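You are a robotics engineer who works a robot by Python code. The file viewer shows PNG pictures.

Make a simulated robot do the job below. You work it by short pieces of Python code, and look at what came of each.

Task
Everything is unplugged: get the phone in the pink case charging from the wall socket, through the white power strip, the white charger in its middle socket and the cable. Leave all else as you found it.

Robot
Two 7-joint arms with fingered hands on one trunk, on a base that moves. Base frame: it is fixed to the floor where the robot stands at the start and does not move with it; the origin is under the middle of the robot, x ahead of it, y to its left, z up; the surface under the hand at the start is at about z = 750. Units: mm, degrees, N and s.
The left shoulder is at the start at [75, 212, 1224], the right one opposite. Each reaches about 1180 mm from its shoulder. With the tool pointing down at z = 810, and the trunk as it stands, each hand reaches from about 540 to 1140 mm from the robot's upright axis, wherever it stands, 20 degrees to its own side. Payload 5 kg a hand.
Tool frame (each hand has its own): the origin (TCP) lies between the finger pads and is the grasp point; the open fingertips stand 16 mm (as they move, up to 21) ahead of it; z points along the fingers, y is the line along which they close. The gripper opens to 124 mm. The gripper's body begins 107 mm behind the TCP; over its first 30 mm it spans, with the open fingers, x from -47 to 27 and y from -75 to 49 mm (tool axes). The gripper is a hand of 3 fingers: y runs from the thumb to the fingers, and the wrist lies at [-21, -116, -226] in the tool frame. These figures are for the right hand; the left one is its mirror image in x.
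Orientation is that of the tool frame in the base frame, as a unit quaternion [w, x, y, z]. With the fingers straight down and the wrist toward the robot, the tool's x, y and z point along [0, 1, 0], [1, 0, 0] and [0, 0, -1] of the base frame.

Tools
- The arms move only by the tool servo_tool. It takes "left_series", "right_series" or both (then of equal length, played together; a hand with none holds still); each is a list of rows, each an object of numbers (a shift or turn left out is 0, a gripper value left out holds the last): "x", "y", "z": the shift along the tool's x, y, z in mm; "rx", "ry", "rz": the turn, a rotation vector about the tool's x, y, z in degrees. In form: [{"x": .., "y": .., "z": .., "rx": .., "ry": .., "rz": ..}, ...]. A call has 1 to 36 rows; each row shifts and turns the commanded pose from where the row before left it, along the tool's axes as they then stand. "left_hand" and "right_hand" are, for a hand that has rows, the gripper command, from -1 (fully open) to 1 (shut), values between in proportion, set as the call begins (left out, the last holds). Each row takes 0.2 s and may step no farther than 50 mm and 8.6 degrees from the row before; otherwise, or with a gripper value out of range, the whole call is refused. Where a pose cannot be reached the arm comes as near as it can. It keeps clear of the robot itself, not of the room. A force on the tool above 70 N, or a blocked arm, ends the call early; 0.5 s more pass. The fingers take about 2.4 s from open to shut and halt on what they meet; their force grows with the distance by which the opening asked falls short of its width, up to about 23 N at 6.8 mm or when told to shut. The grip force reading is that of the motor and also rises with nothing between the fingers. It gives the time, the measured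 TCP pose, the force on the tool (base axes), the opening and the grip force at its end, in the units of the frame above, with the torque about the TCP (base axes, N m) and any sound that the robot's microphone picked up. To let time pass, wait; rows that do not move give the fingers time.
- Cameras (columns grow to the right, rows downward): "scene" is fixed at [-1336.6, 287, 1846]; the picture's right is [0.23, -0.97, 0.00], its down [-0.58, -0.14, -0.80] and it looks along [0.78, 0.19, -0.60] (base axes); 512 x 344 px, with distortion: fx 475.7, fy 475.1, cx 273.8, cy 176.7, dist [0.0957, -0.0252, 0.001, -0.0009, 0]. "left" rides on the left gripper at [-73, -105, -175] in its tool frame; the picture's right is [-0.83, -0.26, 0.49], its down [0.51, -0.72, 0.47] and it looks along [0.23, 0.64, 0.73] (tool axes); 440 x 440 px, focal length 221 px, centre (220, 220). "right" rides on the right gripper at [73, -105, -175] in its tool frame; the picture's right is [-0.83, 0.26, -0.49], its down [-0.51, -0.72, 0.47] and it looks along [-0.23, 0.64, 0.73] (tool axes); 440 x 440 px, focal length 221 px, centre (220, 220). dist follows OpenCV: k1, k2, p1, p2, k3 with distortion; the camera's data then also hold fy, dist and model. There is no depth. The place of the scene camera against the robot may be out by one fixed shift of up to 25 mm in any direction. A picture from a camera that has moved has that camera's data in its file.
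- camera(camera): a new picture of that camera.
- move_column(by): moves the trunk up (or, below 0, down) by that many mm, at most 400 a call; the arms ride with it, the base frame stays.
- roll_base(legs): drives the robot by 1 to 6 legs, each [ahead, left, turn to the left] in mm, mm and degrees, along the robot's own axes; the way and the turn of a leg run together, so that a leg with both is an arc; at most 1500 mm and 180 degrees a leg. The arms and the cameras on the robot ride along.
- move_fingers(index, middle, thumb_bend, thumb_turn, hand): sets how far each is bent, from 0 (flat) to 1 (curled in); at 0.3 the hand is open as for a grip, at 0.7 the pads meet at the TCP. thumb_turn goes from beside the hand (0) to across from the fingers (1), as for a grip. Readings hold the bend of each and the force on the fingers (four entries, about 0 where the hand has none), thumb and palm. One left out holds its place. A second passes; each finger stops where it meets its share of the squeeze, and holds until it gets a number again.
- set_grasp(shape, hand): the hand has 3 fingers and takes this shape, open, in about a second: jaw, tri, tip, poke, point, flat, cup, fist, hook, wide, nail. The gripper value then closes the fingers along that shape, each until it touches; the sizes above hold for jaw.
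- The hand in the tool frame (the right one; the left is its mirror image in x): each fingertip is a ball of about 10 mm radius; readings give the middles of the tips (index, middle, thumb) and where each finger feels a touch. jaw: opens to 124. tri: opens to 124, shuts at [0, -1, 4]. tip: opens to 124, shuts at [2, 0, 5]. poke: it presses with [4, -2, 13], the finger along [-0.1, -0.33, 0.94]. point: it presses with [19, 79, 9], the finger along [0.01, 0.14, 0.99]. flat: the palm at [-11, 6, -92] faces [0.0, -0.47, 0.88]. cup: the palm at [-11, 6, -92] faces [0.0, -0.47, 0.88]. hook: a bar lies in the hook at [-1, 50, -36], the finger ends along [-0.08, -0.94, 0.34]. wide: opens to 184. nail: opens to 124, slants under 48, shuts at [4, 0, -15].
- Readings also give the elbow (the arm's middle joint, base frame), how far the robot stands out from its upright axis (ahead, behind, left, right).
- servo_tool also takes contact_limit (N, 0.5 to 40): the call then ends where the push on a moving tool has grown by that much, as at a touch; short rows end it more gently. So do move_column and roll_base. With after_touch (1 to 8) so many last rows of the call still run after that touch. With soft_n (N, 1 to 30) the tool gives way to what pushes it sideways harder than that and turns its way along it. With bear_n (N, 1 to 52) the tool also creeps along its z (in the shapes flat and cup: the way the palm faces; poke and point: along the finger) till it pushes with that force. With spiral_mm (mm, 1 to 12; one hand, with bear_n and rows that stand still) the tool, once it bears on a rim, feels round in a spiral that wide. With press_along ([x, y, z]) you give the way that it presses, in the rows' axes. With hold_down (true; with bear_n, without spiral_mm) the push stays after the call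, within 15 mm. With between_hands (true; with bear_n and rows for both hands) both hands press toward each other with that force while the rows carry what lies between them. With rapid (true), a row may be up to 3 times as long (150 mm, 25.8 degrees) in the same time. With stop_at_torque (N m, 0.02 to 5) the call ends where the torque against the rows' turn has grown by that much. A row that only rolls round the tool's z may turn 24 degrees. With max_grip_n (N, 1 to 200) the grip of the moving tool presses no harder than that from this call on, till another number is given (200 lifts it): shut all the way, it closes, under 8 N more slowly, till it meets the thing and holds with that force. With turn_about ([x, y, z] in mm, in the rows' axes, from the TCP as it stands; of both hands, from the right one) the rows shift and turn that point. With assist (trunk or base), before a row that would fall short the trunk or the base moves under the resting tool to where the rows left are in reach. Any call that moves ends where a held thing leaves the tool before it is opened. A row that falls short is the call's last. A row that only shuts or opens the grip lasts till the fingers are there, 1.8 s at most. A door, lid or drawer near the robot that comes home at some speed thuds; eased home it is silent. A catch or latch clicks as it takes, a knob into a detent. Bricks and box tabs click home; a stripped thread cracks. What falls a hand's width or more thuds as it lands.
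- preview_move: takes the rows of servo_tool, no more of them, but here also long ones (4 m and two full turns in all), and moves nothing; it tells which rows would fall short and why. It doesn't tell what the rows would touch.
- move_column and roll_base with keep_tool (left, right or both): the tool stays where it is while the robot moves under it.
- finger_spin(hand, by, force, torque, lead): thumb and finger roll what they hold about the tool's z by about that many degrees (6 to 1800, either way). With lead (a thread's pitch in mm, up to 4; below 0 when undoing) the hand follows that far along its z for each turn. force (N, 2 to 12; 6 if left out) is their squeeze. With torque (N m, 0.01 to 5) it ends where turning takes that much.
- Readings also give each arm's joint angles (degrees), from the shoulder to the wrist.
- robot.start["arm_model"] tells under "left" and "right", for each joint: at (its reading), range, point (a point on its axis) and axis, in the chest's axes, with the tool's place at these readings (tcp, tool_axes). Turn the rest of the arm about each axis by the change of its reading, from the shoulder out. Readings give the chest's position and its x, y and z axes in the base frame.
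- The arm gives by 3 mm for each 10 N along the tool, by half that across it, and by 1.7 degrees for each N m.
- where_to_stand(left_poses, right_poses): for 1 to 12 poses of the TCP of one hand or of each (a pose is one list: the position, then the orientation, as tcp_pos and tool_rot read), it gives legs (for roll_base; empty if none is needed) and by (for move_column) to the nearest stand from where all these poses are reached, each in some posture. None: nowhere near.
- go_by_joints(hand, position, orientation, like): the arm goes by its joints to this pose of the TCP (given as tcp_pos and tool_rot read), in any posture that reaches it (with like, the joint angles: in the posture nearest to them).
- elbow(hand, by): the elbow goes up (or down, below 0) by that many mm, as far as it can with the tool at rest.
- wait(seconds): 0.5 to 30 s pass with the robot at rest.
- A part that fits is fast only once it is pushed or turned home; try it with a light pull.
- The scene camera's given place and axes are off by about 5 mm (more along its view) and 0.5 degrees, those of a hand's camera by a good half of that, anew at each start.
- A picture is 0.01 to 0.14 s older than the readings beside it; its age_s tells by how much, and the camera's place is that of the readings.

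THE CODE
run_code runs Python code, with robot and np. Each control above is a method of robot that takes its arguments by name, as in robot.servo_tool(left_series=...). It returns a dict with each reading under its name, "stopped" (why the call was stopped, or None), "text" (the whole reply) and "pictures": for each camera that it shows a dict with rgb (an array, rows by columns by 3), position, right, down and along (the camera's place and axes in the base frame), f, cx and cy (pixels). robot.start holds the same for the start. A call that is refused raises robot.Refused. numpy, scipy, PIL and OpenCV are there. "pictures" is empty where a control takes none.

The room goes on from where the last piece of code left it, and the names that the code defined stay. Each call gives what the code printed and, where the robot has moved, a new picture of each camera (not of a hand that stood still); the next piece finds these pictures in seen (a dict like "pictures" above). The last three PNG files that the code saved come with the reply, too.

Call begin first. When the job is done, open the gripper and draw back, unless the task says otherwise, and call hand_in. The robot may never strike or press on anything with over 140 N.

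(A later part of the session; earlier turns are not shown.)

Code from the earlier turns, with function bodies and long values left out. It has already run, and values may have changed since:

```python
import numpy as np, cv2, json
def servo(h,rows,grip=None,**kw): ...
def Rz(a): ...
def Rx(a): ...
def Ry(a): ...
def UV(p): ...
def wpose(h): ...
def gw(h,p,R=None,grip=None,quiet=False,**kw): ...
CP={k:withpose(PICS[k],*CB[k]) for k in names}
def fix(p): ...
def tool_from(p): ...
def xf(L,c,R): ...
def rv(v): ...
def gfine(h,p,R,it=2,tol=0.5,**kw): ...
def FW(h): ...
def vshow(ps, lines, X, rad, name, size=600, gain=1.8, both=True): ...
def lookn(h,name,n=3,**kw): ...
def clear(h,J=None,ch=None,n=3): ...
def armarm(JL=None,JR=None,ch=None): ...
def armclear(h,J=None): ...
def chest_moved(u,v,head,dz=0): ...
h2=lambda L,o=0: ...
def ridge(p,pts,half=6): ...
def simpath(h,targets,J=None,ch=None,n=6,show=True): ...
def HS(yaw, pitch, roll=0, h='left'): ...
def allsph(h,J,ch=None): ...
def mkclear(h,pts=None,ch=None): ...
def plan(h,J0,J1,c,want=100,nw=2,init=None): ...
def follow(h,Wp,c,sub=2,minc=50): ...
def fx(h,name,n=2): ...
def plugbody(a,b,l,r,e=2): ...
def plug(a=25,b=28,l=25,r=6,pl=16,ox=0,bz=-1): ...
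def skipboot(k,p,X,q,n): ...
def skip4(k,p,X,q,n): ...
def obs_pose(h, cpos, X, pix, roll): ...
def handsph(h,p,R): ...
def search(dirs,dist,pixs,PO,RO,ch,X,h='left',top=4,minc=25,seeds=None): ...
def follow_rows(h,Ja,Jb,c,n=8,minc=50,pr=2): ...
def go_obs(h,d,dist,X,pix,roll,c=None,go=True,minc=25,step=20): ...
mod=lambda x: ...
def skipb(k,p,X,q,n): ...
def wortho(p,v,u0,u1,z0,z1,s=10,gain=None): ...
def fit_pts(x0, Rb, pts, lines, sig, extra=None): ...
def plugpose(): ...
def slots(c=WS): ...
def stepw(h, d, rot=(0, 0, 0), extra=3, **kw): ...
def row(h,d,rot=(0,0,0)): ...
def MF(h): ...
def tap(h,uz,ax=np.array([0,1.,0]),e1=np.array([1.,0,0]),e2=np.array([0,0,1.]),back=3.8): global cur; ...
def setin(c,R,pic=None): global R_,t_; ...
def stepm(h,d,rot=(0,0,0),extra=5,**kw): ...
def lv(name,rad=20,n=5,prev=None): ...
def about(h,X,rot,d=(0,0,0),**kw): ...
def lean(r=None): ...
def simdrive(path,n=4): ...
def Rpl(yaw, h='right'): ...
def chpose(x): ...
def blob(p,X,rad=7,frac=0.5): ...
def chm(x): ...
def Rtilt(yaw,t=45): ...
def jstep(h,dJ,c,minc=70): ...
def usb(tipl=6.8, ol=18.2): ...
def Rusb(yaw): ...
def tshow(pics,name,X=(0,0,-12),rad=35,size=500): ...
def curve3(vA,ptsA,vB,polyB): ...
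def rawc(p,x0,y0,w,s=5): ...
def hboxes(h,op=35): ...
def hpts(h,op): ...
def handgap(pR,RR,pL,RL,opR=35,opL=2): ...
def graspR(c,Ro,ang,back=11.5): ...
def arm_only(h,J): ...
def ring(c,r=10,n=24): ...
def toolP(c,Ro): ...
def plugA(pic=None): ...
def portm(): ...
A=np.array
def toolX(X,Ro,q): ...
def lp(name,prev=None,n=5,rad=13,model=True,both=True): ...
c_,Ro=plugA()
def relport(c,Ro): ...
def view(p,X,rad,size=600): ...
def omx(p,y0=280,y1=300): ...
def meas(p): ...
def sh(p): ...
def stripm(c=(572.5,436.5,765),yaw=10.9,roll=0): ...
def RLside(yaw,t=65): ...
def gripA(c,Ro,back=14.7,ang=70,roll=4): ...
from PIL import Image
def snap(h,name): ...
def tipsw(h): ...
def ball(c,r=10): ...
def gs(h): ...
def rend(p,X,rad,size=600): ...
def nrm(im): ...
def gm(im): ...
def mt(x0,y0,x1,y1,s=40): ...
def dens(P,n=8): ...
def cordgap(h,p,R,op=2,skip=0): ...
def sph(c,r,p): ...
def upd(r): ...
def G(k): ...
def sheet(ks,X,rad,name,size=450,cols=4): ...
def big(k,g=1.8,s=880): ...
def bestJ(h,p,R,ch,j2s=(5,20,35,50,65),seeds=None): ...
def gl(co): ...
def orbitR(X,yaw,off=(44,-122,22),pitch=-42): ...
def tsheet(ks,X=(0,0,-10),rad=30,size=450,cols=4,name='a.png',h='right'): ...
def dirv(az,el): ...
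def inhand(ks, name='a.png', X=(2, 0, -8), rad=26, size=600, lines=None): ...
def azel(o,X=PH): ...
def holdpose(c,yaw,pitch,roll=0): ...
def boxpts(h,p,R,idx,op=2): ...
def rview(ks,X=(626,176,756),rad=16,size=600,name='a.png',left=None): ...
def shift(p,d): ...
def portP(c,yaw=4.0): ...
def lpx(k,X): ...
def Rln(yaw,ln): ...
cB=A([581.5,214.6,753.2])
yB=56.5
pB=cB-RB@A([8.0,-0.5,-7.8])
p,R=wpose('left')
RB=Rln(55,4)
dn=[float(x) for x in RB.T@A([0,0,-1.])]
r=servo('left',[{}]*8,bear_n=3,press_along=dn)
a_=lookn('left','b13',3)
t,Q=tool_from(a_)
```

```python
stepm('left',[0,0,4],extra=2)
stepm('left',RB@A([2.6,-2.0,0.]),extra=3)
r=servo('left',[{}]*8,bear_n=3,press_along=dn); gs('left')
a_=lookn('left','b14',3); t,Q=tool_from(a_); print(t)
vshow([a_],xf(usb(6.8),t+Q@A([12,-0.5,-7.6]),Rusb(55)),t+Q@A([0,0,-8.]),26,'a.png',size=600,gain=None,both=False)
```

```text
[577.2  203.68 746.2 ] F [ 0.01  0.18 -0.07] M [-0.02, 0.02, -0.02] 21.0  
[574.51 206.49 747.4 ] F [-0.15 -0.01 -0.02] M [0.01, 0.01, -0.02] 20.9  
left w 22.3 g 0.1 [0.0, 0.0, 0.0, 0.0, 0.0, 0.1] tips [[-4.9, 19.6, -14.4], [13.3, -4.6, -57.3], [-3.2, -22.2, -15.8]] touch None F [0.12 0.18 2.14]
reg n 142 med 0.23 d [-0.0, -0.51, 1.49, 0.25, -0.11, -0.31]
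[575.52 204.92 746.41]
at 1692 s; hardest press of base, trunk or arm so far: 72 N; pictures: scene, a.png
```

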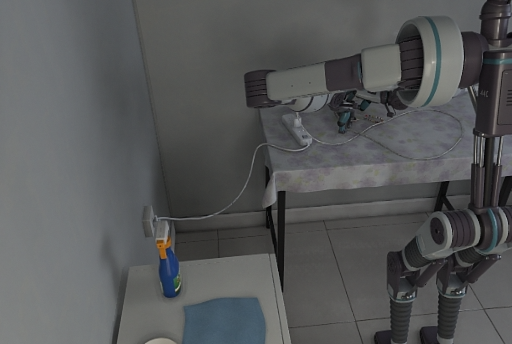

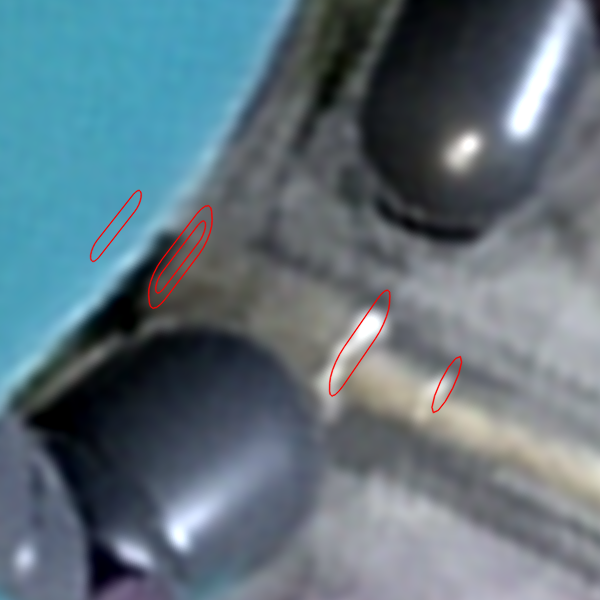

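```python
r=servo('left',[{}]*12,1.0,bear_n=3,press_along=dn,max_grip_n=5); gs('left'); print(wpose('left')[0],r['stopped'])
lookn('left','b15',3,verbose=False)
p,R=wpose('left')
gw('left',p+[0,0,8],RB,step=4)
gw('left',[580,190,753],Rln(30,4),step=5,astep=2.5); 
gw('left',[588,176,752],Rln(2,4),step=5,astep=2.5); 
gw('left',[601,176,750],Rln(2,4),step=4,contact_limit=3); gs('left'); print(armarm(),FW('right'),clear('left'))
fx('right','r10',6); lookn('left','r10l',4)
rview(['r2','r10'],X=(622,176,756),rad=18,left='r10l'); inhand(['b3','b15','r10l'],'b.png')
```

```text
left w 4.1 g 5.5 [4.7, 0.0, 0.0, 0.0, 4.1, 0.0] tips [[-5.6, 11.6, -15.5], [13.1, -3.9, -67.5], [-2.8, -12.9, -16.9]] touch [[-4.0, 2.9, -10.3], None, [-3.8, -5.9, -9.1]] F [ 0.83 -0.64  2.58]
[575.41 206.05 745.4 ] None
left uvz [576.03 205.71 750.5 ] F [-0.71 -0.48 -0.2 ] M [-0.01, 0.01, 0.03] w 3.1 g 4.8 stop: None
    err [ 0.62 -0.34 -2.9 ] [ 0.31 -0.1  -0.13] J [74.7, 59.2, -86.6, 106.9, 50.6, -33.9, 26.2] elbow [ 224.24  600.39 1142.1 ]
left uvz [577.48 189.81 753.5 ] F [0.65 0.61 0.7 ] M [-0.03, -0.02, -0.01] w 3.1 g 5.0 stop: None
    err [-2.52 -0.19  0.5 ] [ 0.08  0.17 -0.2 ] J [82.6, 56.0, -93.3, 99.6, 88.3, -32.7, -23.8] elbow [ 263.34  586.17 1162.9 ]
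left uvz [589.51 176.27 752.5 ] F [ 0.83 -0.63 -0.4 ] M [0.02, -0.01, 0.06] w 3.1 g 5.1 stop: None
    err [1.51 0.27 0.5 ] [0.01 0.2  0.11] J [81.7, 49.0, -88.2, 88.8, 108.0, -50.5, -63.1] elbow [ 301.65  549.2  1136.8 ]
left uvz [599.42 176.21 749.4 ] F [-0.08 -0.5   0.  ] M [0.04, 0.04, 0.03] w 3.1 g 4.8 stop: None
    err [-1.58  0.21 -0.6 ] [-0.04 -0.13  0.11] J [81.5, 48.0, -87.6, 86.8, 108.4, -51.0, -64.2] elbow [ 301.72  541.06 1133.4 ]
left w 3.1 g 4.8 [5.2, 0.1, 0.0, 0.1, 5.1, 0.1] tips [[-5.4, 9.8, -15.5], [13.1, -3.9, -67.5], [-3.1, -13.9, -16.6]] touch [[-3.5, 3.1, -8.7], None, [-2.7, -6.3, -7.2]] F [-0.08 -0.5   0.  ]
(46, 'hand', 'hand') [-1.33 -0.14 10.6 ] [(9, 'arc', 'fore'), (57, 'phone', 'hand'), (66, 'table', 'hand')]
reg n 135 med 0.13 d [0.15, -0.99, 0.95, 0.03, -0.01, -0.05]
at 1702 s; hardest press of base, trunk or arm so far: 72 N; pictures: scene, left, a.png, b.png
```

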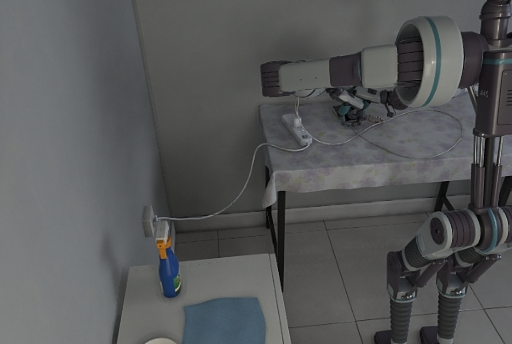

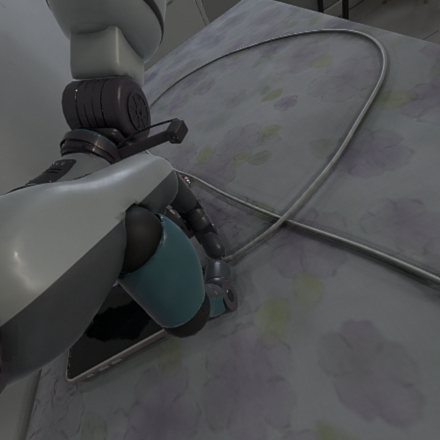

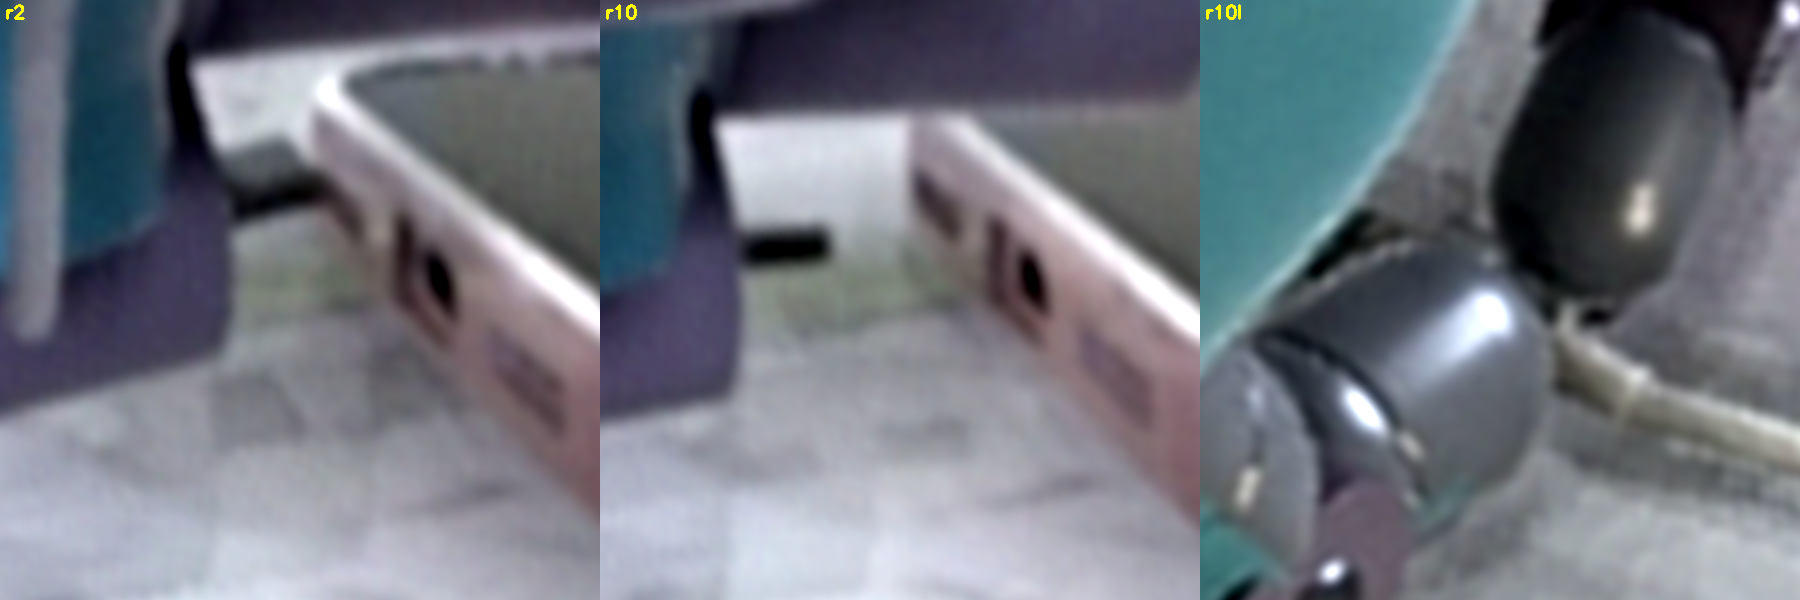

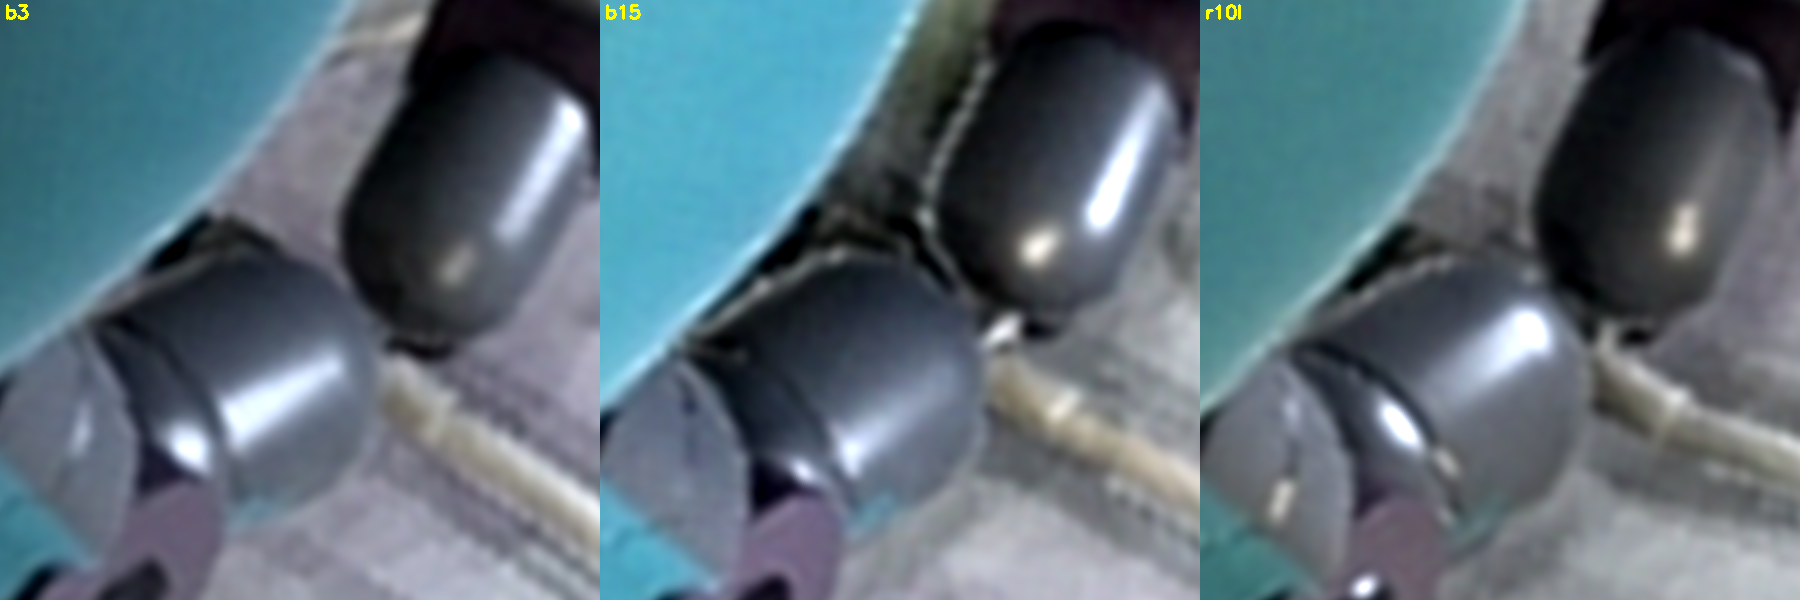

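```python
stepm('left',[4,0,0],extra=2); stepm('left',[3.5,0,-0.5],extra=4)
fx('right','r11',10); lookn('left','r11l',5)
ims=[]
for k,X in (('r2',(621,176,762)),('r10',(617,176,758)),('r11',(626,176,757))):
    im,el=rend(G(k),A(X,float),9,600); im=nrm(im); cv2.putText(im,k,(5,18),0,0.6,(255,255,0),2); ims.append(im)
Image.fromarray(np.hstack(ims)).save('a.png')
```

```text
[604.39 175.53 749.7 ] F [ 0.11 -0.25  0.25] M [0.04, -0.0, -0.01] 3.1  
[607.42 177.08 748.5 ] F [ 0.07 -0.04 -0.31] M [0.04, -0.01, 0.0] 3.1  
reg n 142 med 0.2 d [1.17, 0.04, 2.07, 0.33, 0.03, -0.19]
at 1704 s; hardest press of base, trunk or arm so far: 72 N; pictures: scene, left, a.png
```

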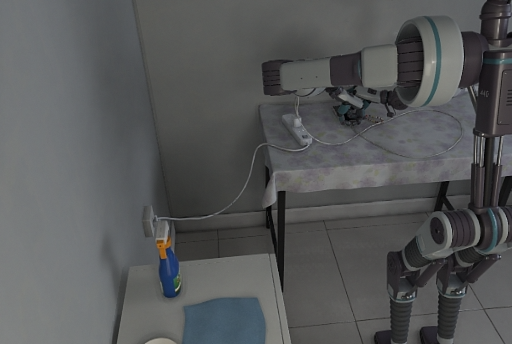

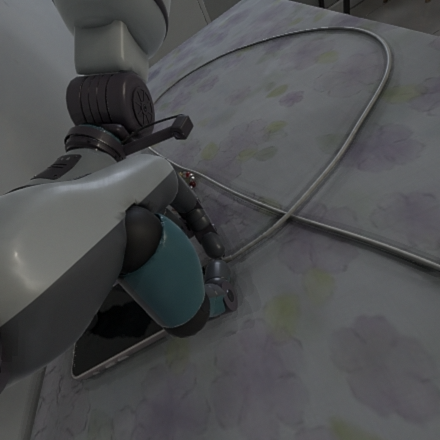

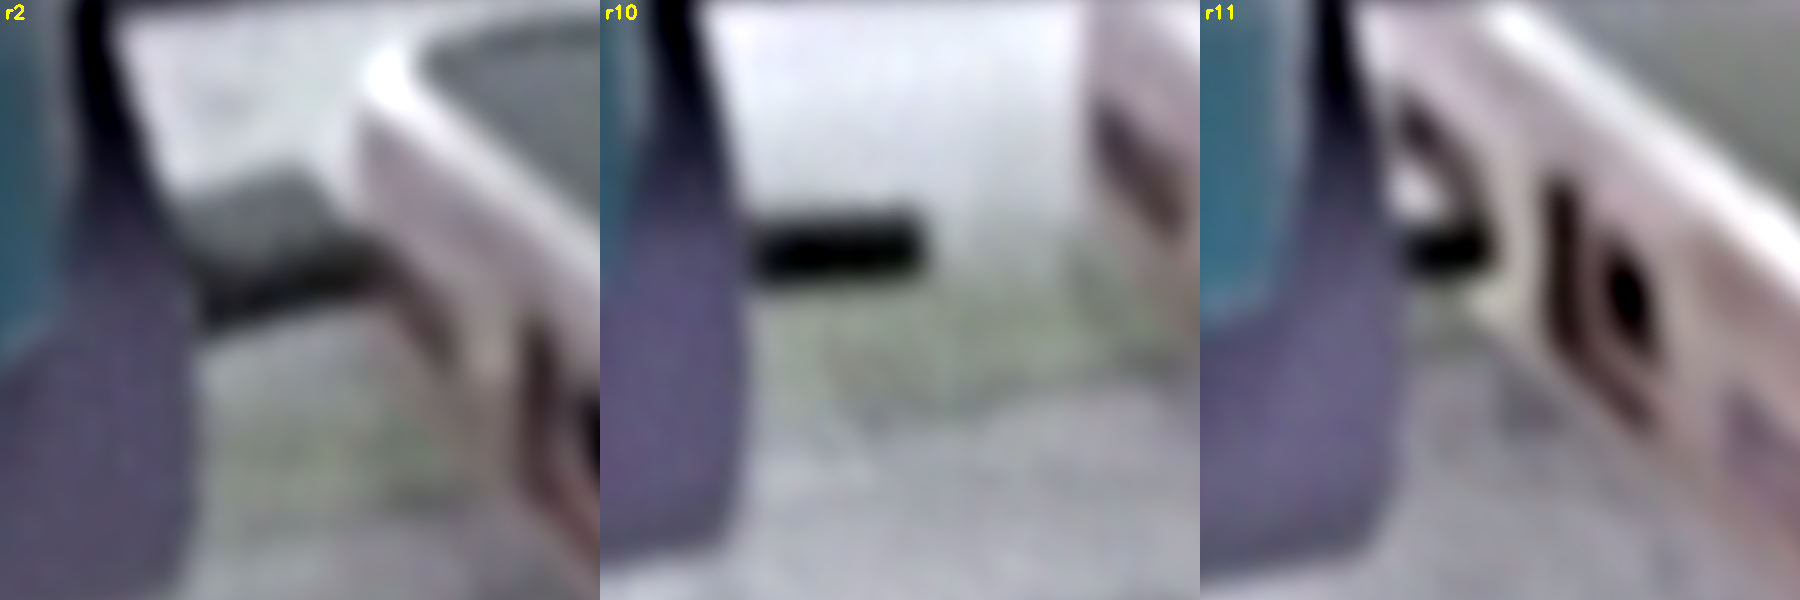

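```python
PH=A([632.2,176.0,756.0])
def align_r(k,blobpx=None):
    # shift the right picture so that the port blob falls on PH
    p=G(k); im,_=rend(p,A([629.9,176,755.7]),5,200); g=cv2.GaussianBlur(im.mean(2),(0,0),3)
    sub=g[50:150,65:150]; j,i=np.unravel_index(sub.argmin(),sub.shape); j+=50; i+=65
    w=np.clip((g[j,i]+0.45*(np.median(g[60:140,140:180])-g[j,i]))-g,0,None); m=np.zeros_like(w); m[max(0,j-45):j+45,i-22:i+26]=1; w*=m
    yy,xx=np.mgrid[:200,:200]; cx,cy=(w*xx).sum()/w.sum(),(w*yy).sum()/w.sum()
    o=UV(p['position']); a=A([629.9,176,755.7])-o; a/=np.linalg.norm(a); rt=np.cross(a,[0,0,1.]); rt/=np.linalg.norm(rt); dn_=np.cross(a,rt)
    X=A([629.9,176,755.7])+rt*(cx-100)/20+dn_*(cy-100)/20
    return shift(p,PH-X),PH-X
for k in ('r3','r8','r10','r11'): print(k,align_r(k)[1])
def Rpp(yaw,pitch=0,roll=0): return Rz(yaw)@Ry(-pitch)@Rx(roll)@Rusb(0)
def ov(kr,kl,c,R,name='a.png'):
    pr_=align_r(kr)[0]; M=xf(usb(6.8),c,R)
    vshow([pr_],M+portP(PH),PH-[4,0,-1],9,'t1.png',size=600,gain=None,both=True); vshow([CP[kl]],M,c-R[:,2]*11,24,'t2.png',size=600,gain=None,both=True)
    Image.fromarray(np.hstack([A(Image.open('t1.png')),A(Image.open('t2.png'))])).save(name)
    import os; os.remove('t1.png'); os.remove('t2.png')
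t,Q=tool_from(CP['r11l']); c0=t+Q@A([12.2,-1.8,-8.3]); print(t,c0)
ov('r11','r11l',c0,Rpp(4,0))
```

```text
r3 [ 2.28 -0.16 -0.21]
r8 [ 2.6  -0.28 -0.39]
r10 [ 2.13 -0.29 -0.76]
r11 [ 2.27 -0.31 -0.73]
[608.16 175.52 750.23] [620.79 177.75 757.75]
at 1704 s; hardest press of base, trunk or arm so far: 72 N; pictures: a.png
```

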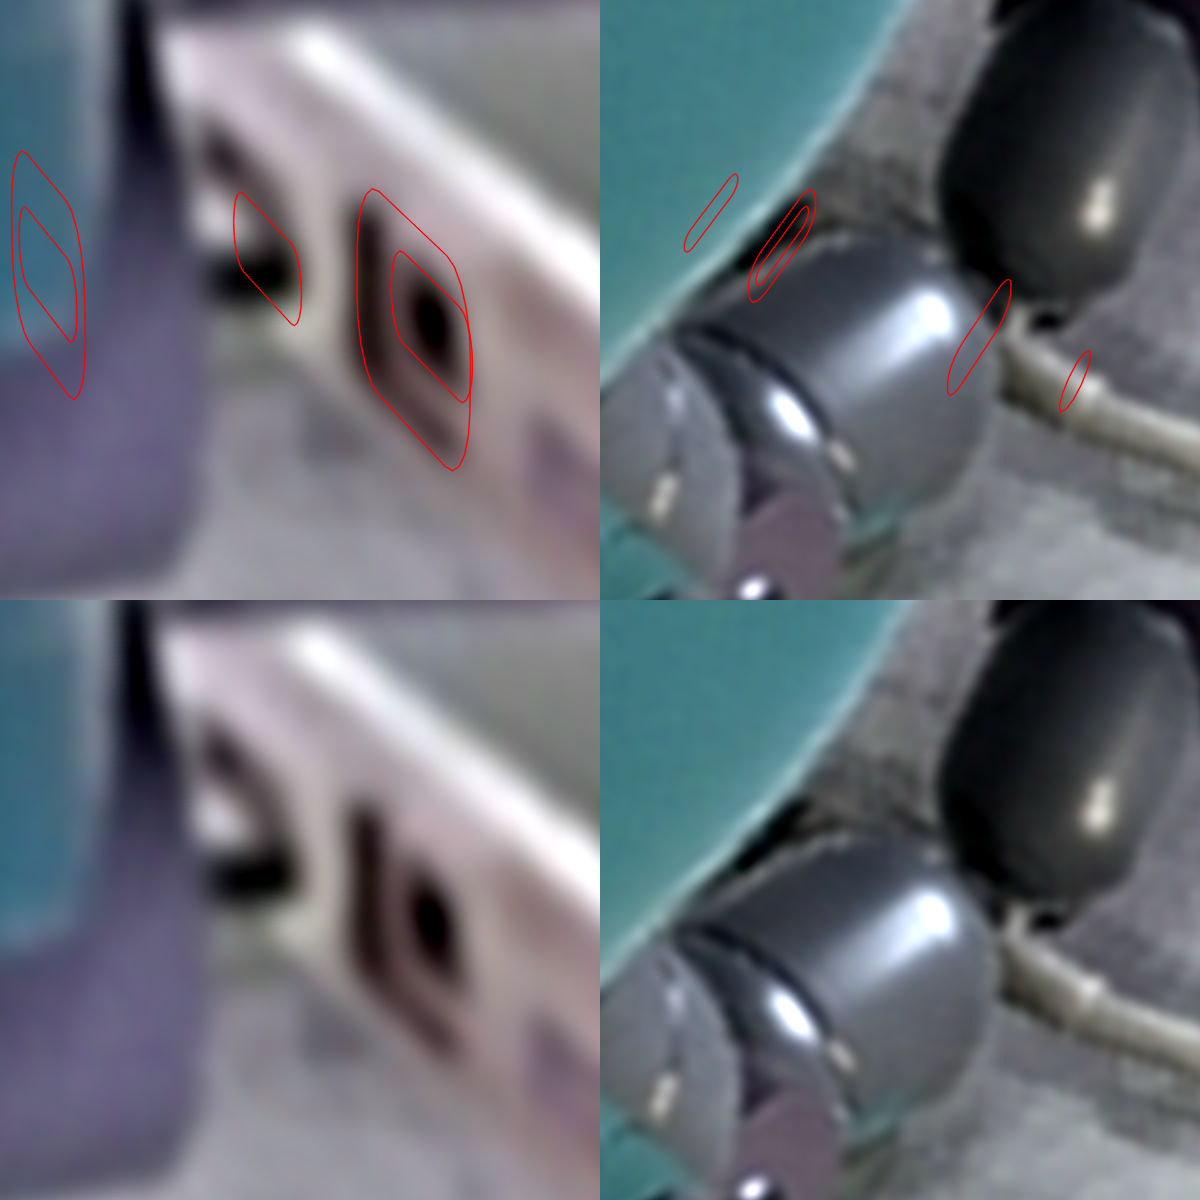

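```python
TIPB=A([626.9,179.0,758.2])
about('left',TIPB,(0,0,-3.7),(0.5,-2.1,-1.0),extra=1); about('left',TIPB+[0.5,-2.1,-1],(0,0,-3.8),(1.5,-2.2,-1.1),extra=5)
fx('right','r12',10); lookn('left','r12l',5); gs('left'); print(FW('right'))
tB=A([11.5,-2.3,-8.6])
def plugB(k,dy=3.5):
    t,Q=tool_from(CP[k]); x=Q[:,0]; return t+Q@tB,Rpp(np.degrees(np.arctan2(x[1],x[0]))+dy)
c_,R_B=plugB('r12l'); print(c_,c_+R_B[:,2]*6.8,R_B[:,2])
ov('r12','r12l',c_,R_B)
```

```text
Traceback (most recent call last):
  File "code309", line 2, in <module>
    about('left',TIPB,(0,0,-3.7),(0.5,-2.1,-1.0),extra=1); about('left',TIPB+[0.5,-2.1,-1],(0,0,-3.8),(1.5,-2.2,-1.1),extra=5)
    ~~~~~^^^^^^^^^^^^^^^^^^^^^^^^^^^^^^^^^^^^^^^^^^^^^^^^
  File "code130", line 3, in about
    return stepm(h,rv(rot)@(p-X)+X-p+np.array(d,float),rot,**kw)
  File "code128", line 2, in stepm
    r=servo(h,[row(h,d,rot)]+[{}]*extra,**kw); F=MF(h)
                                                 ~~^^^
  File "code122", line 4, in MF
    def MF(h): return UV(ST['last'][h+'_mean force'])
                         ~~~~~~~~~~^^^^^^^^^^^^^^^^^
KeyError: 'left_mean force'
at 1705 s; hardest press of base, trunk or arm so far: 72 N; pictures: scene, left
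```

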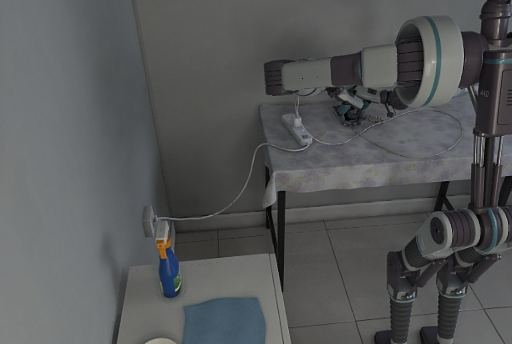

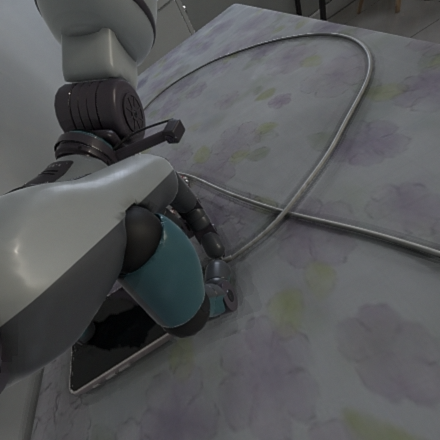

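```python
about('left',TIPB+[0.5,-2.1,-1],(0,0,-3.8),(1.5,-2.2,-1.1),extra=5)
fx('right','r12',10); lookn('left','r12l',5); gs('left'); print(FW('right'))
tB=A([11.5,-2.3,-8.6])
def plugB(k,dy=3.5):
    t,Q=tool_from(CP[k]); x=Q[:,0]; return t+Q@tB,Rpp(np.degrees(np.arctan2(x[1],x[0]))+dy)
c_,R_B=plugB('r12l'); print(c_,c_+R_B[:,2]*6.8,R_B[:,2])
ov('r12','r12l',c_,R_B)
```

```text
[609.85 174.15 746.5 ] F [-0.02  0.11  0.25] M [0.01, -0.03, 0.01] 3.1  
reg n 158 med 0.14 d [0.15, -0.55, 0.85, 0.27, -0.02, -0.2]
left w 3.1 g 5.0 [5.1, 0.0, 0.0, 0.0, 5.0, 0.1] tips [[-5.4, 9.8, -15.5], [13.1, -3.9, -67.5], [-3.1, -13.9, -16.6]] touch [[-4.1, 2.5, -8.8], None, [-3.1, -6.6, -6.7]] F [-0.02  0.11  0.25]
[-0.58 -0.42  9.9 ]
[621.3  174.11 755.29] [628.09 173.87 755.29] [ 1.   -0.04  0.  ]
at 1707 s; hardest press of base, trunk or arm so far: 72 N; pictures: scene, left, a.png
```

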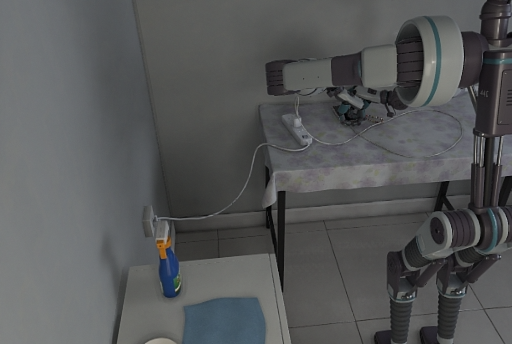

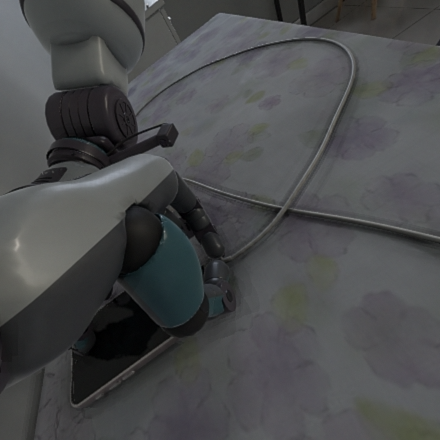

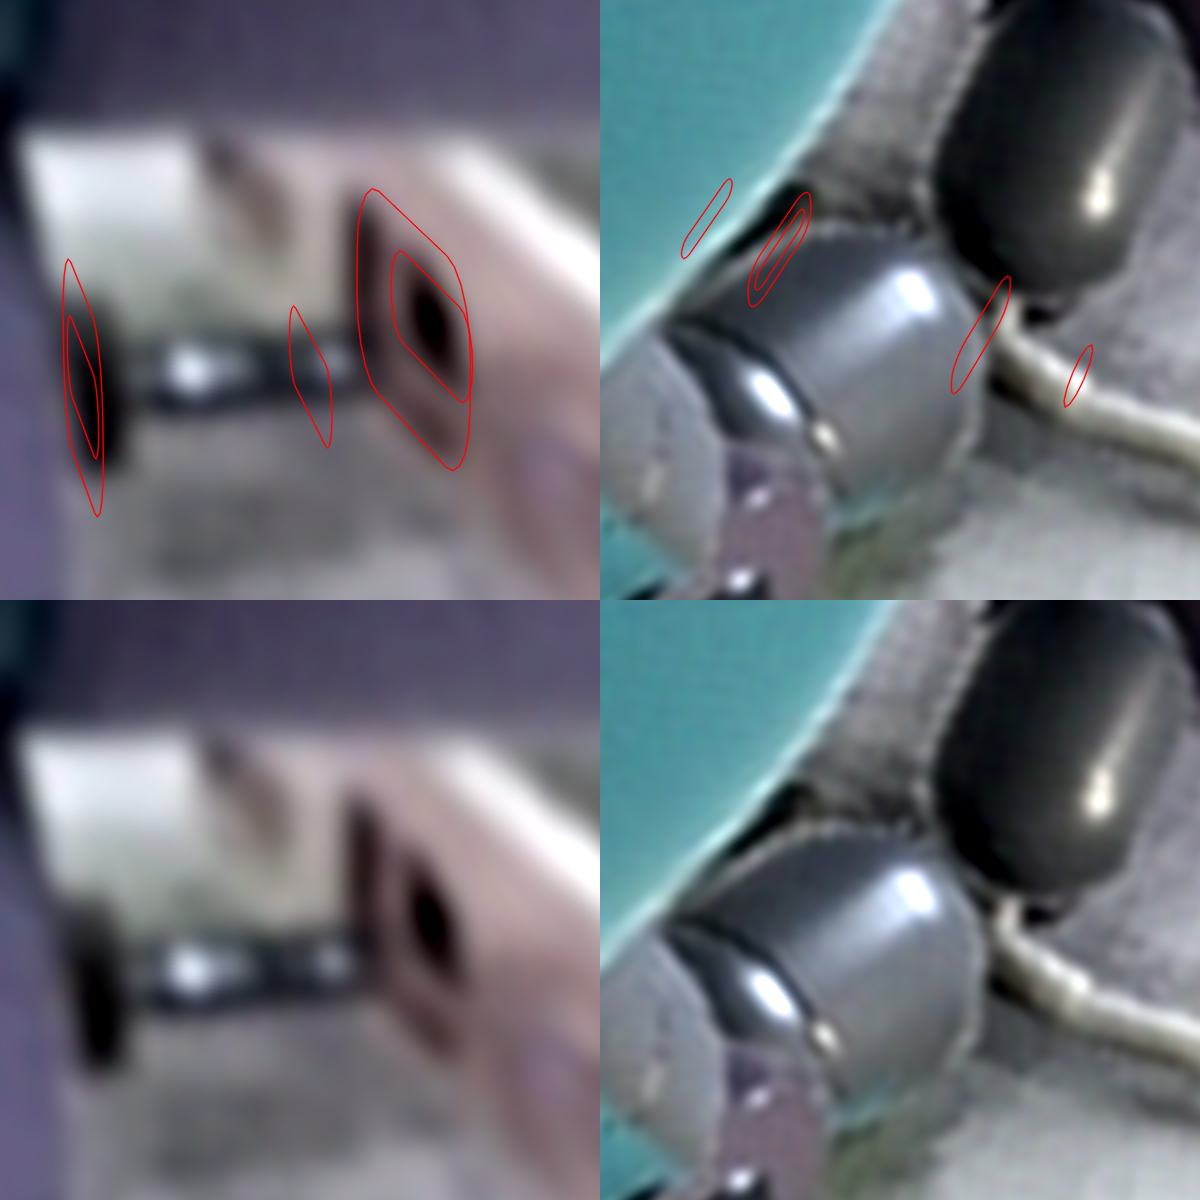

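```python
def ar(k,X=None,rad=9,size=600):
    return rend(align_r(k)[0],PH-[4,0,-1] if X is None else X,rad,size)[0]
fx('right','r12b',30)
i0=ar('r9'); i1=ar('r12b'); i2=ar('r11')
def dd(a,b):
    d=np.log(a+5)-np.log(b+5); d=d-np.median(d[250:500,470:590],axis=(0,1)); return np.clip(128+d*420,0,255).astype(np.uint8)
def hc(a,lo,hi): return np.clip((a-lo)/(hi-lo)*255,0,255).astype(np.uint8)
print(i1[300,200],i1[250,200],i1[380,270],i0[300,200])
Image.fromarray(np.vstack([np.hstack([hc(i0,50,115),hc(i1,50,115),hc(i2,50,115)]),np.hstack([dd(i1,i0),dd(i2,i0),dd(ar('r10',PH-[13,0,-1]),ar('r8',PH-[13,0,-1]))])])).save('a.png')
```

```text
[50.   51.37 49.95] [63.56 64.05 63.94] [16.1  16.64 19.5 ] [55.12 58.15 55.53]
at 1707 s; hardest press of base, trunk or arm so far: 72 N; pictures: a.png
```

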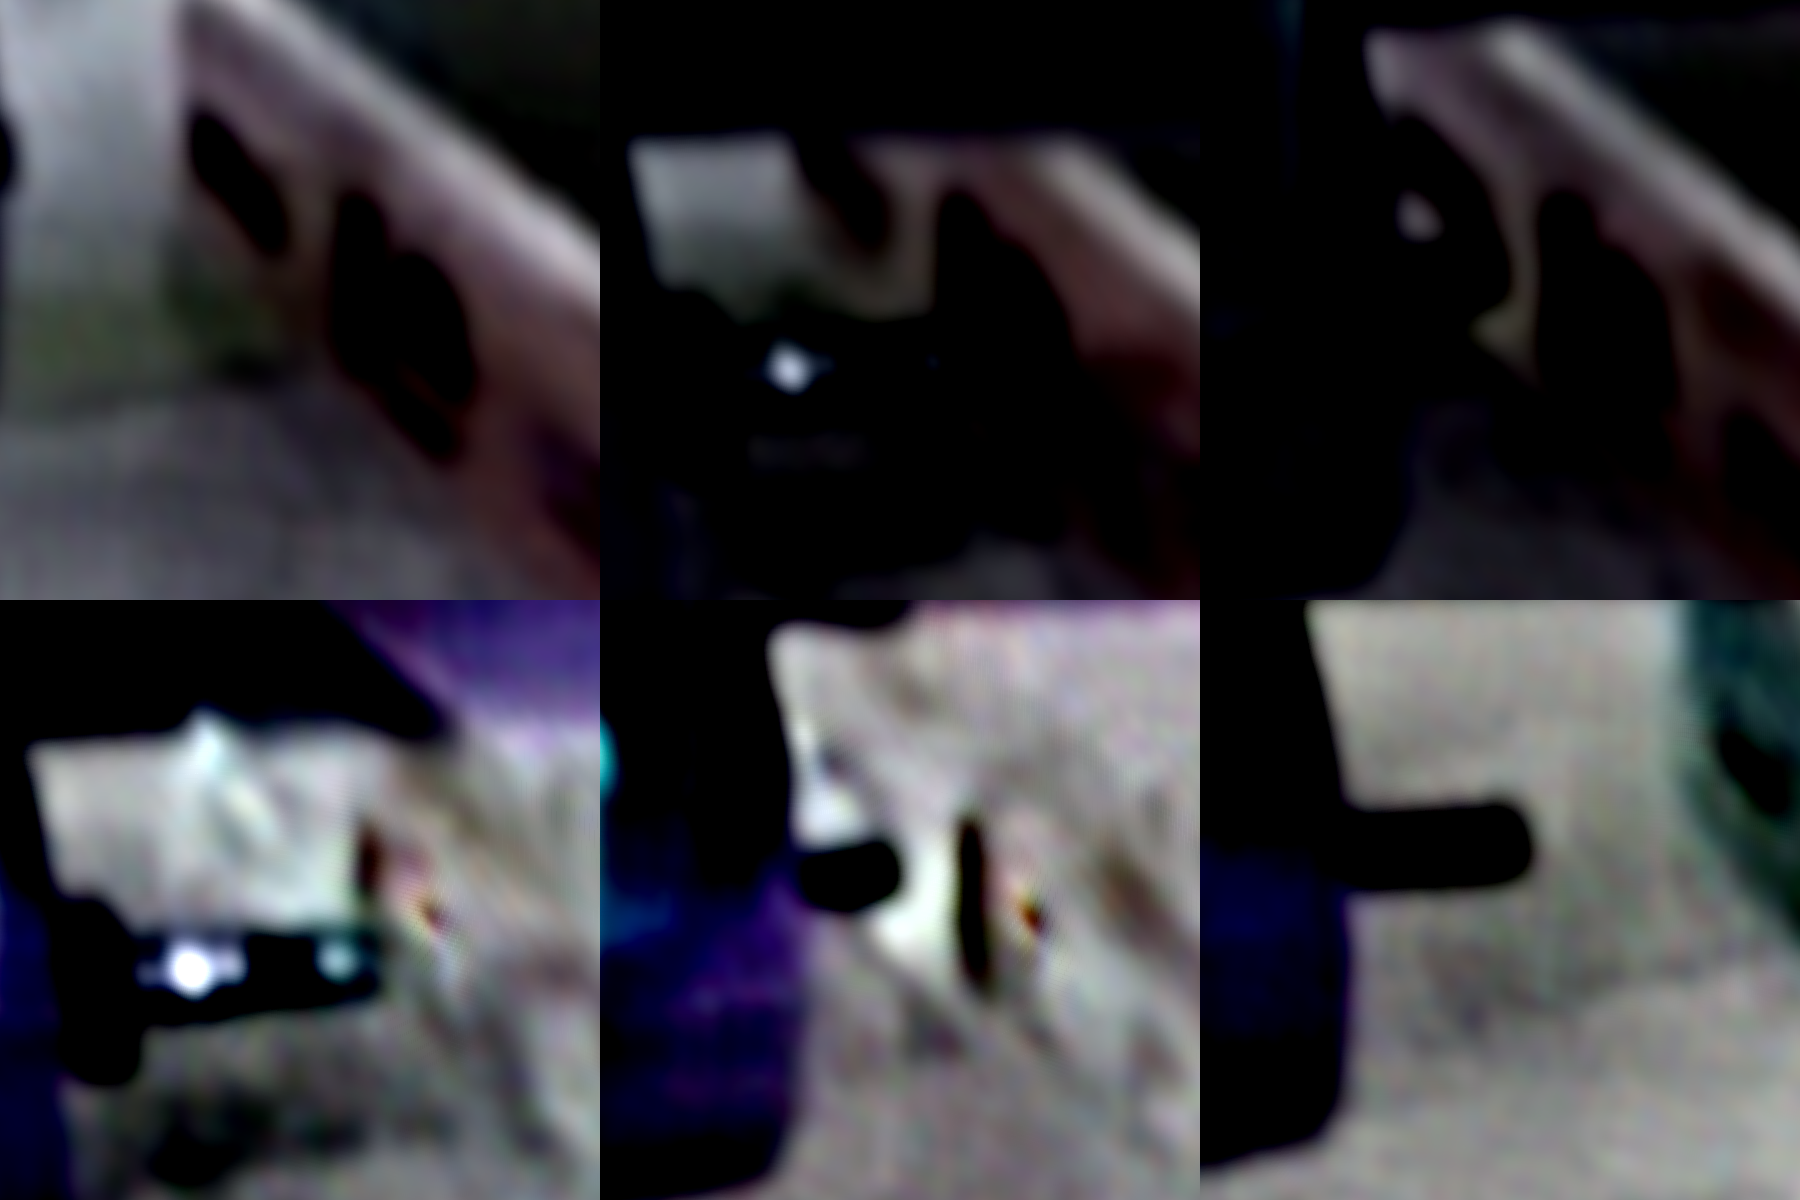

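```python
gw('left',[600,176,750],Rln(-2,4),step=4)
gw('left',[588,178,752],Rln(4,4),step=5,astep=2.5)
gw('left',[580,190,753],Rln(30,4),step=5,astep=2.5)
RB=Rln(53,4); gw('left',[579,204,751],RB,step=5,astep=2.5)
dn=[float(x) for x in RB.T@A([0,0,-1.])]
r=servo('left',[{}]*6,bear_n=2,press_along=dn)
r=servo('left',[{}]*5,grip=0.80); gs('left')
stepm('left',[0,0,4],extra=2); stepm('left',[0,0,4],extra=2)
r=servo('left',[{}]*5,grip=0.88); gs('left')
a_=lookn('left','b16',4); t,Q=tool_from(a_); print(t)
c_=t+Q@A([12,-1.5,0]); c_[2]=754
vshow([a_],xf(usb(6.8),c_,Rusb(55)),t+Q@A([0,0,-3.]),26,'a.png',size=700,gain=None,both=True)
```

```text
left uvz [598.71 176.05 749.3 ] F [ 0.08 -0.35  0.1 ] M [0.0, 0.01, 0.0] w 3.1 g 5.4 stop: None
    err [-1.29  0.05 -0.7 ] [ 0.09 -0.42 -0.33] J [81.7, 47.1, -87.6, 85.5, 109.5, -54.0, -68.7] elbow [ 310.2   538.33 1137.9 ]
left uvz [588.95 178.18 753.7 ] F [-0.76 -0.89  0.  ] M [0.02, -0.02, 0.01] w 3.1 g 4.8 stop: None
    err [0.95 0.18 1.7 ] [ 0.23  0.53 -0.04] J [81.5, 49.4, -88.1, 89.3, 107.0, -49.8, -60.7] elbow [ 293.56  550.39 1138.6 ]
left uvz [580.42 189.68 752.9 ] F [-0.39  0.68  0.3 ] M [-0.02, -0.0, 0.01] w 3.1 g 4.9 stop: None
    err [ 0.42 -0.32 -0.1 ] [-0.47  0.01  0.18] J [82.5, 55.8, -93.5, 99.1, 88.9, -32.0, -24.3] elbow [ 262.84  582.83 1159.5 ]
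left uvz [578.37 204.53 751.9 ] F [-0.13 -0.06  0.3 ] M [0.01, -0.01, -0.01] w 3.1 g 5.1 stop: None
    err [-0.63  0.53  0.9 ] [0.32 0.1  0.08] J [77.1, 58.8, -89.2, 105.9, 53.6, -32.4, 23.4] elbow [ 234.71  600.98 1149.8 ]
left w 12.8 g 0.0 [0.1, 0.0, 0.1, 0.0, 0.1, 0.0] tips [[-4.5, 17.4, -13.7], [13.1, -4.4, -57.2], [-2.6, -16.9, -16.5]] touch None F [-0.31  0.12  0.09]
[577.72 204.23 750.7 ] F [-0.07 -0.06 -0.26] M [-0.01, 0.0, 0.01] 12.8  
[580.47 204.17 754.4 ] F [-0.2  -0.6   0.19] M [-0.0, 0.02, 0.0] 12.8  
left w 6.8 g 0.0 [0.0, 0.0, 0.1, 0.0, 0.1, 0.1] tips [[-6.0, 14.2, -14.1], [13.1, -4.4, -57.2], [-2.1, -14.7, -16.8]] touch None F [ 0.15  0.09 -0.08]
reg n 144 med 0.27 d [0.53, -1.24, 1.99, 0.18, -0.07, -0.13]
[580.43 203.07 756.49]
at 1721 s; hardest press of base, trunk or arm so far: 72 N; pictures: scene, left, a.png
```

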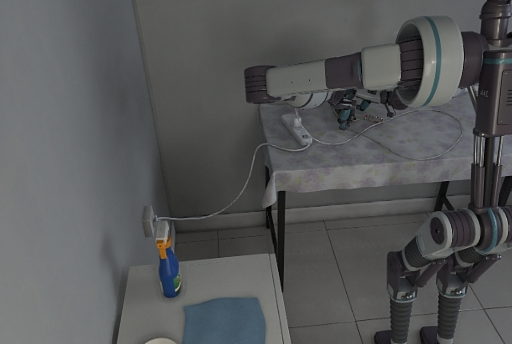

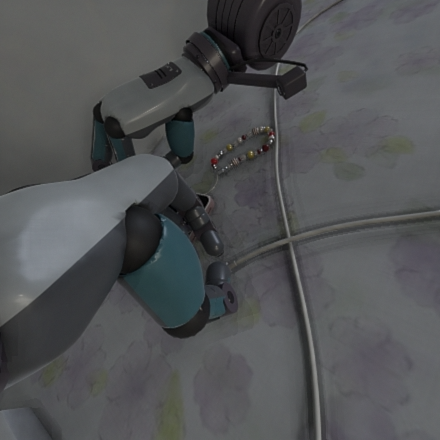

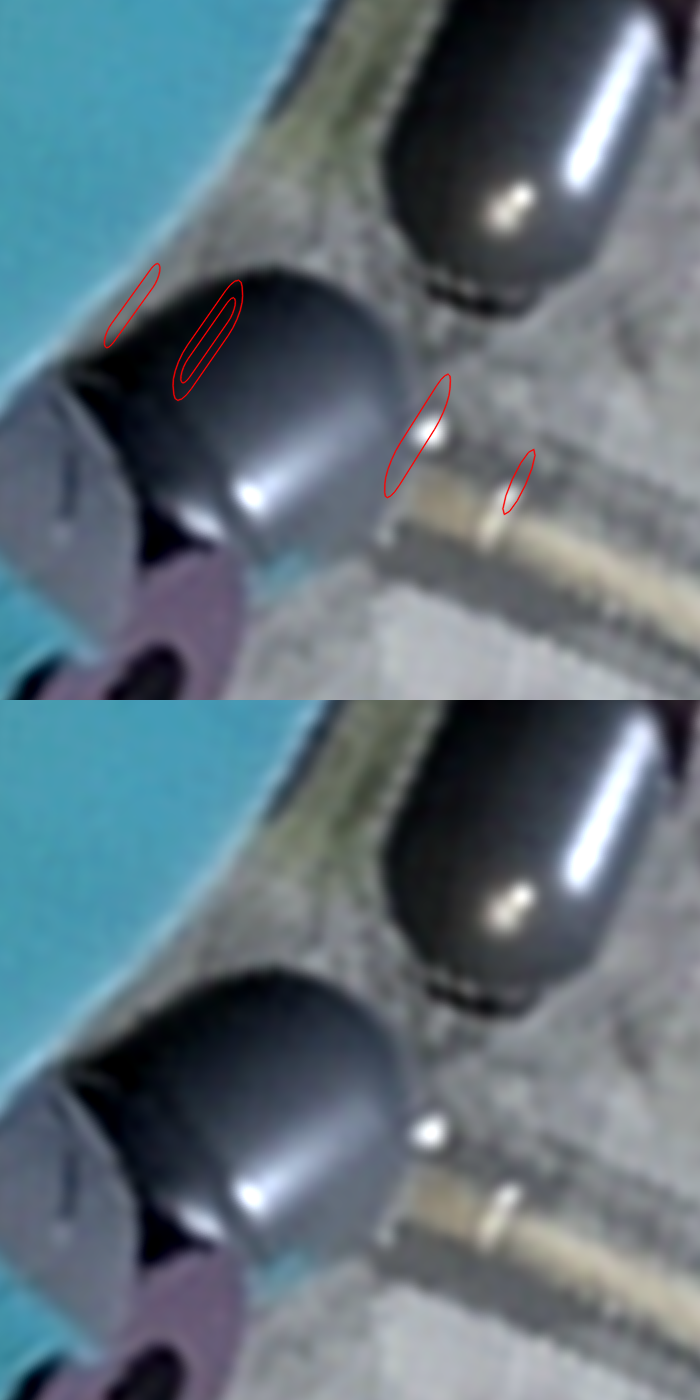

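```python
stepm('left',RB@A([0,-4.4,0.]),extra=3)
a_=lookn('left','b17',4); t,Q=tool_from(a_); print(t)
c_=t+Q@A([12,-0.3,0]); c_[2]=754
vshow([a_],xf(usb(6.8),c_,Rusb(55)),t+Q@A([0,0,-3.]),26,'a.png',size=700,gain=None,both=False)
```

```text
[575.83 207.18 753.8 ] F [ 0.27 -0.06 -0.01] M [-0.02, 0.02, 0.03] 6.8  
reg n 144 med 0.23 d [0.54, -1.38, 2.11, 0.17, -0.1, -0.16]
[576.05 205.8  755.97]
at 1722 s; hardest press of base, trunk or arm so far: 72 N; pictures: scene, left, a.png
```

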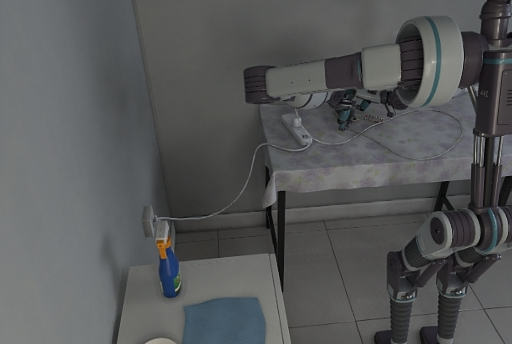

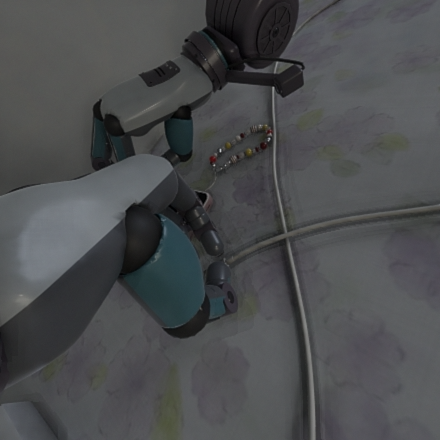

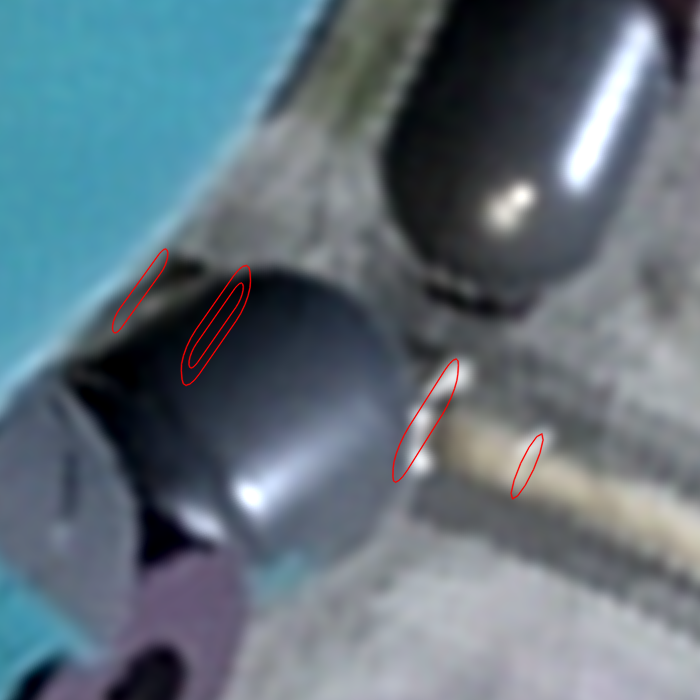

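```python
r=servo('left',[{}]*7,grip=0.915); gs('left')
tgt=wpose('left')[0].copy()
for i in range(4):
    p,R=wpose('left'); e=tgt-p; F=stepm('left',[np.clip(e[0]*.6,-1,1),np.clip(e[1]*.6,-1,1),-2.0],extra=2)
    if F[2]>2: break
r=servo('left',[{}]*8,bear_n=3,press_along=dn); gs('left'); print(wpose('left')[0])
a_=lookn('left','b18',4); t,Q=tool_from(a_); print(t)
c_=t+Q@A([11.5,-0.3,0]); c_[2]=753
vshow([a_],xf(usb(6.8),c_,Rusb(55)),t+Q@A([0,0,-8.]),26,'a.png',size=700,gain=None,both=True)
```

```text
left w 5.5 g 0.1 [0.0, 0.0, 0.0, 0.0, 0.0, 0.0] tips [[-6.5, 13.3, -14.0], [12.8, -4.0, -56.2], [-3.0, -14.5, -16.3]] touch None F [ 0.06 -0.03 -0.17]
[576.52 207.02 752.5 ] F [ 0.04 -0.06 -0.15] M [0.0, 0.0, 0.02] 5.5  
[574.6  206.46 749.9 ] F [-0.07 -0.3   0.34] M [0.0, 0.0, -0.01] 5.5  
[577.58 207.59 748.4 ] F [-0.15  0.08 -0.2 ] M [0.01, -0.0, 0.02] 5.5  
[575.57 208.77 746.1 ] F [-0.11 -0.24 -0.03] M [0.01, -0.03, 0.0] 5.5  
left w 6.0 g 0.1 [0.3, 0.1, 0.0, 0.0, 0.2, 0.1] tips [[-6.8, 12.8, -13.9], [12.8, -4.0, -56.2], [-3.3, -14.0, -17.4]] touch [[-5.3, 3.8, -10.9], None, [-2.5, -4.9, -9.7]] F [0.15 0.18 2.26]
[575.99 207.33 743.5 ]
reg n 140 med 0.23 d [0.5, -0.68, 2.94, 0.17, -0.07, -0.15]
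[576.14 206.63 746.64]
at 1729 s; hardest press of base, trunk or arm so far: 72 N; pictures: scene, left, a.png
```

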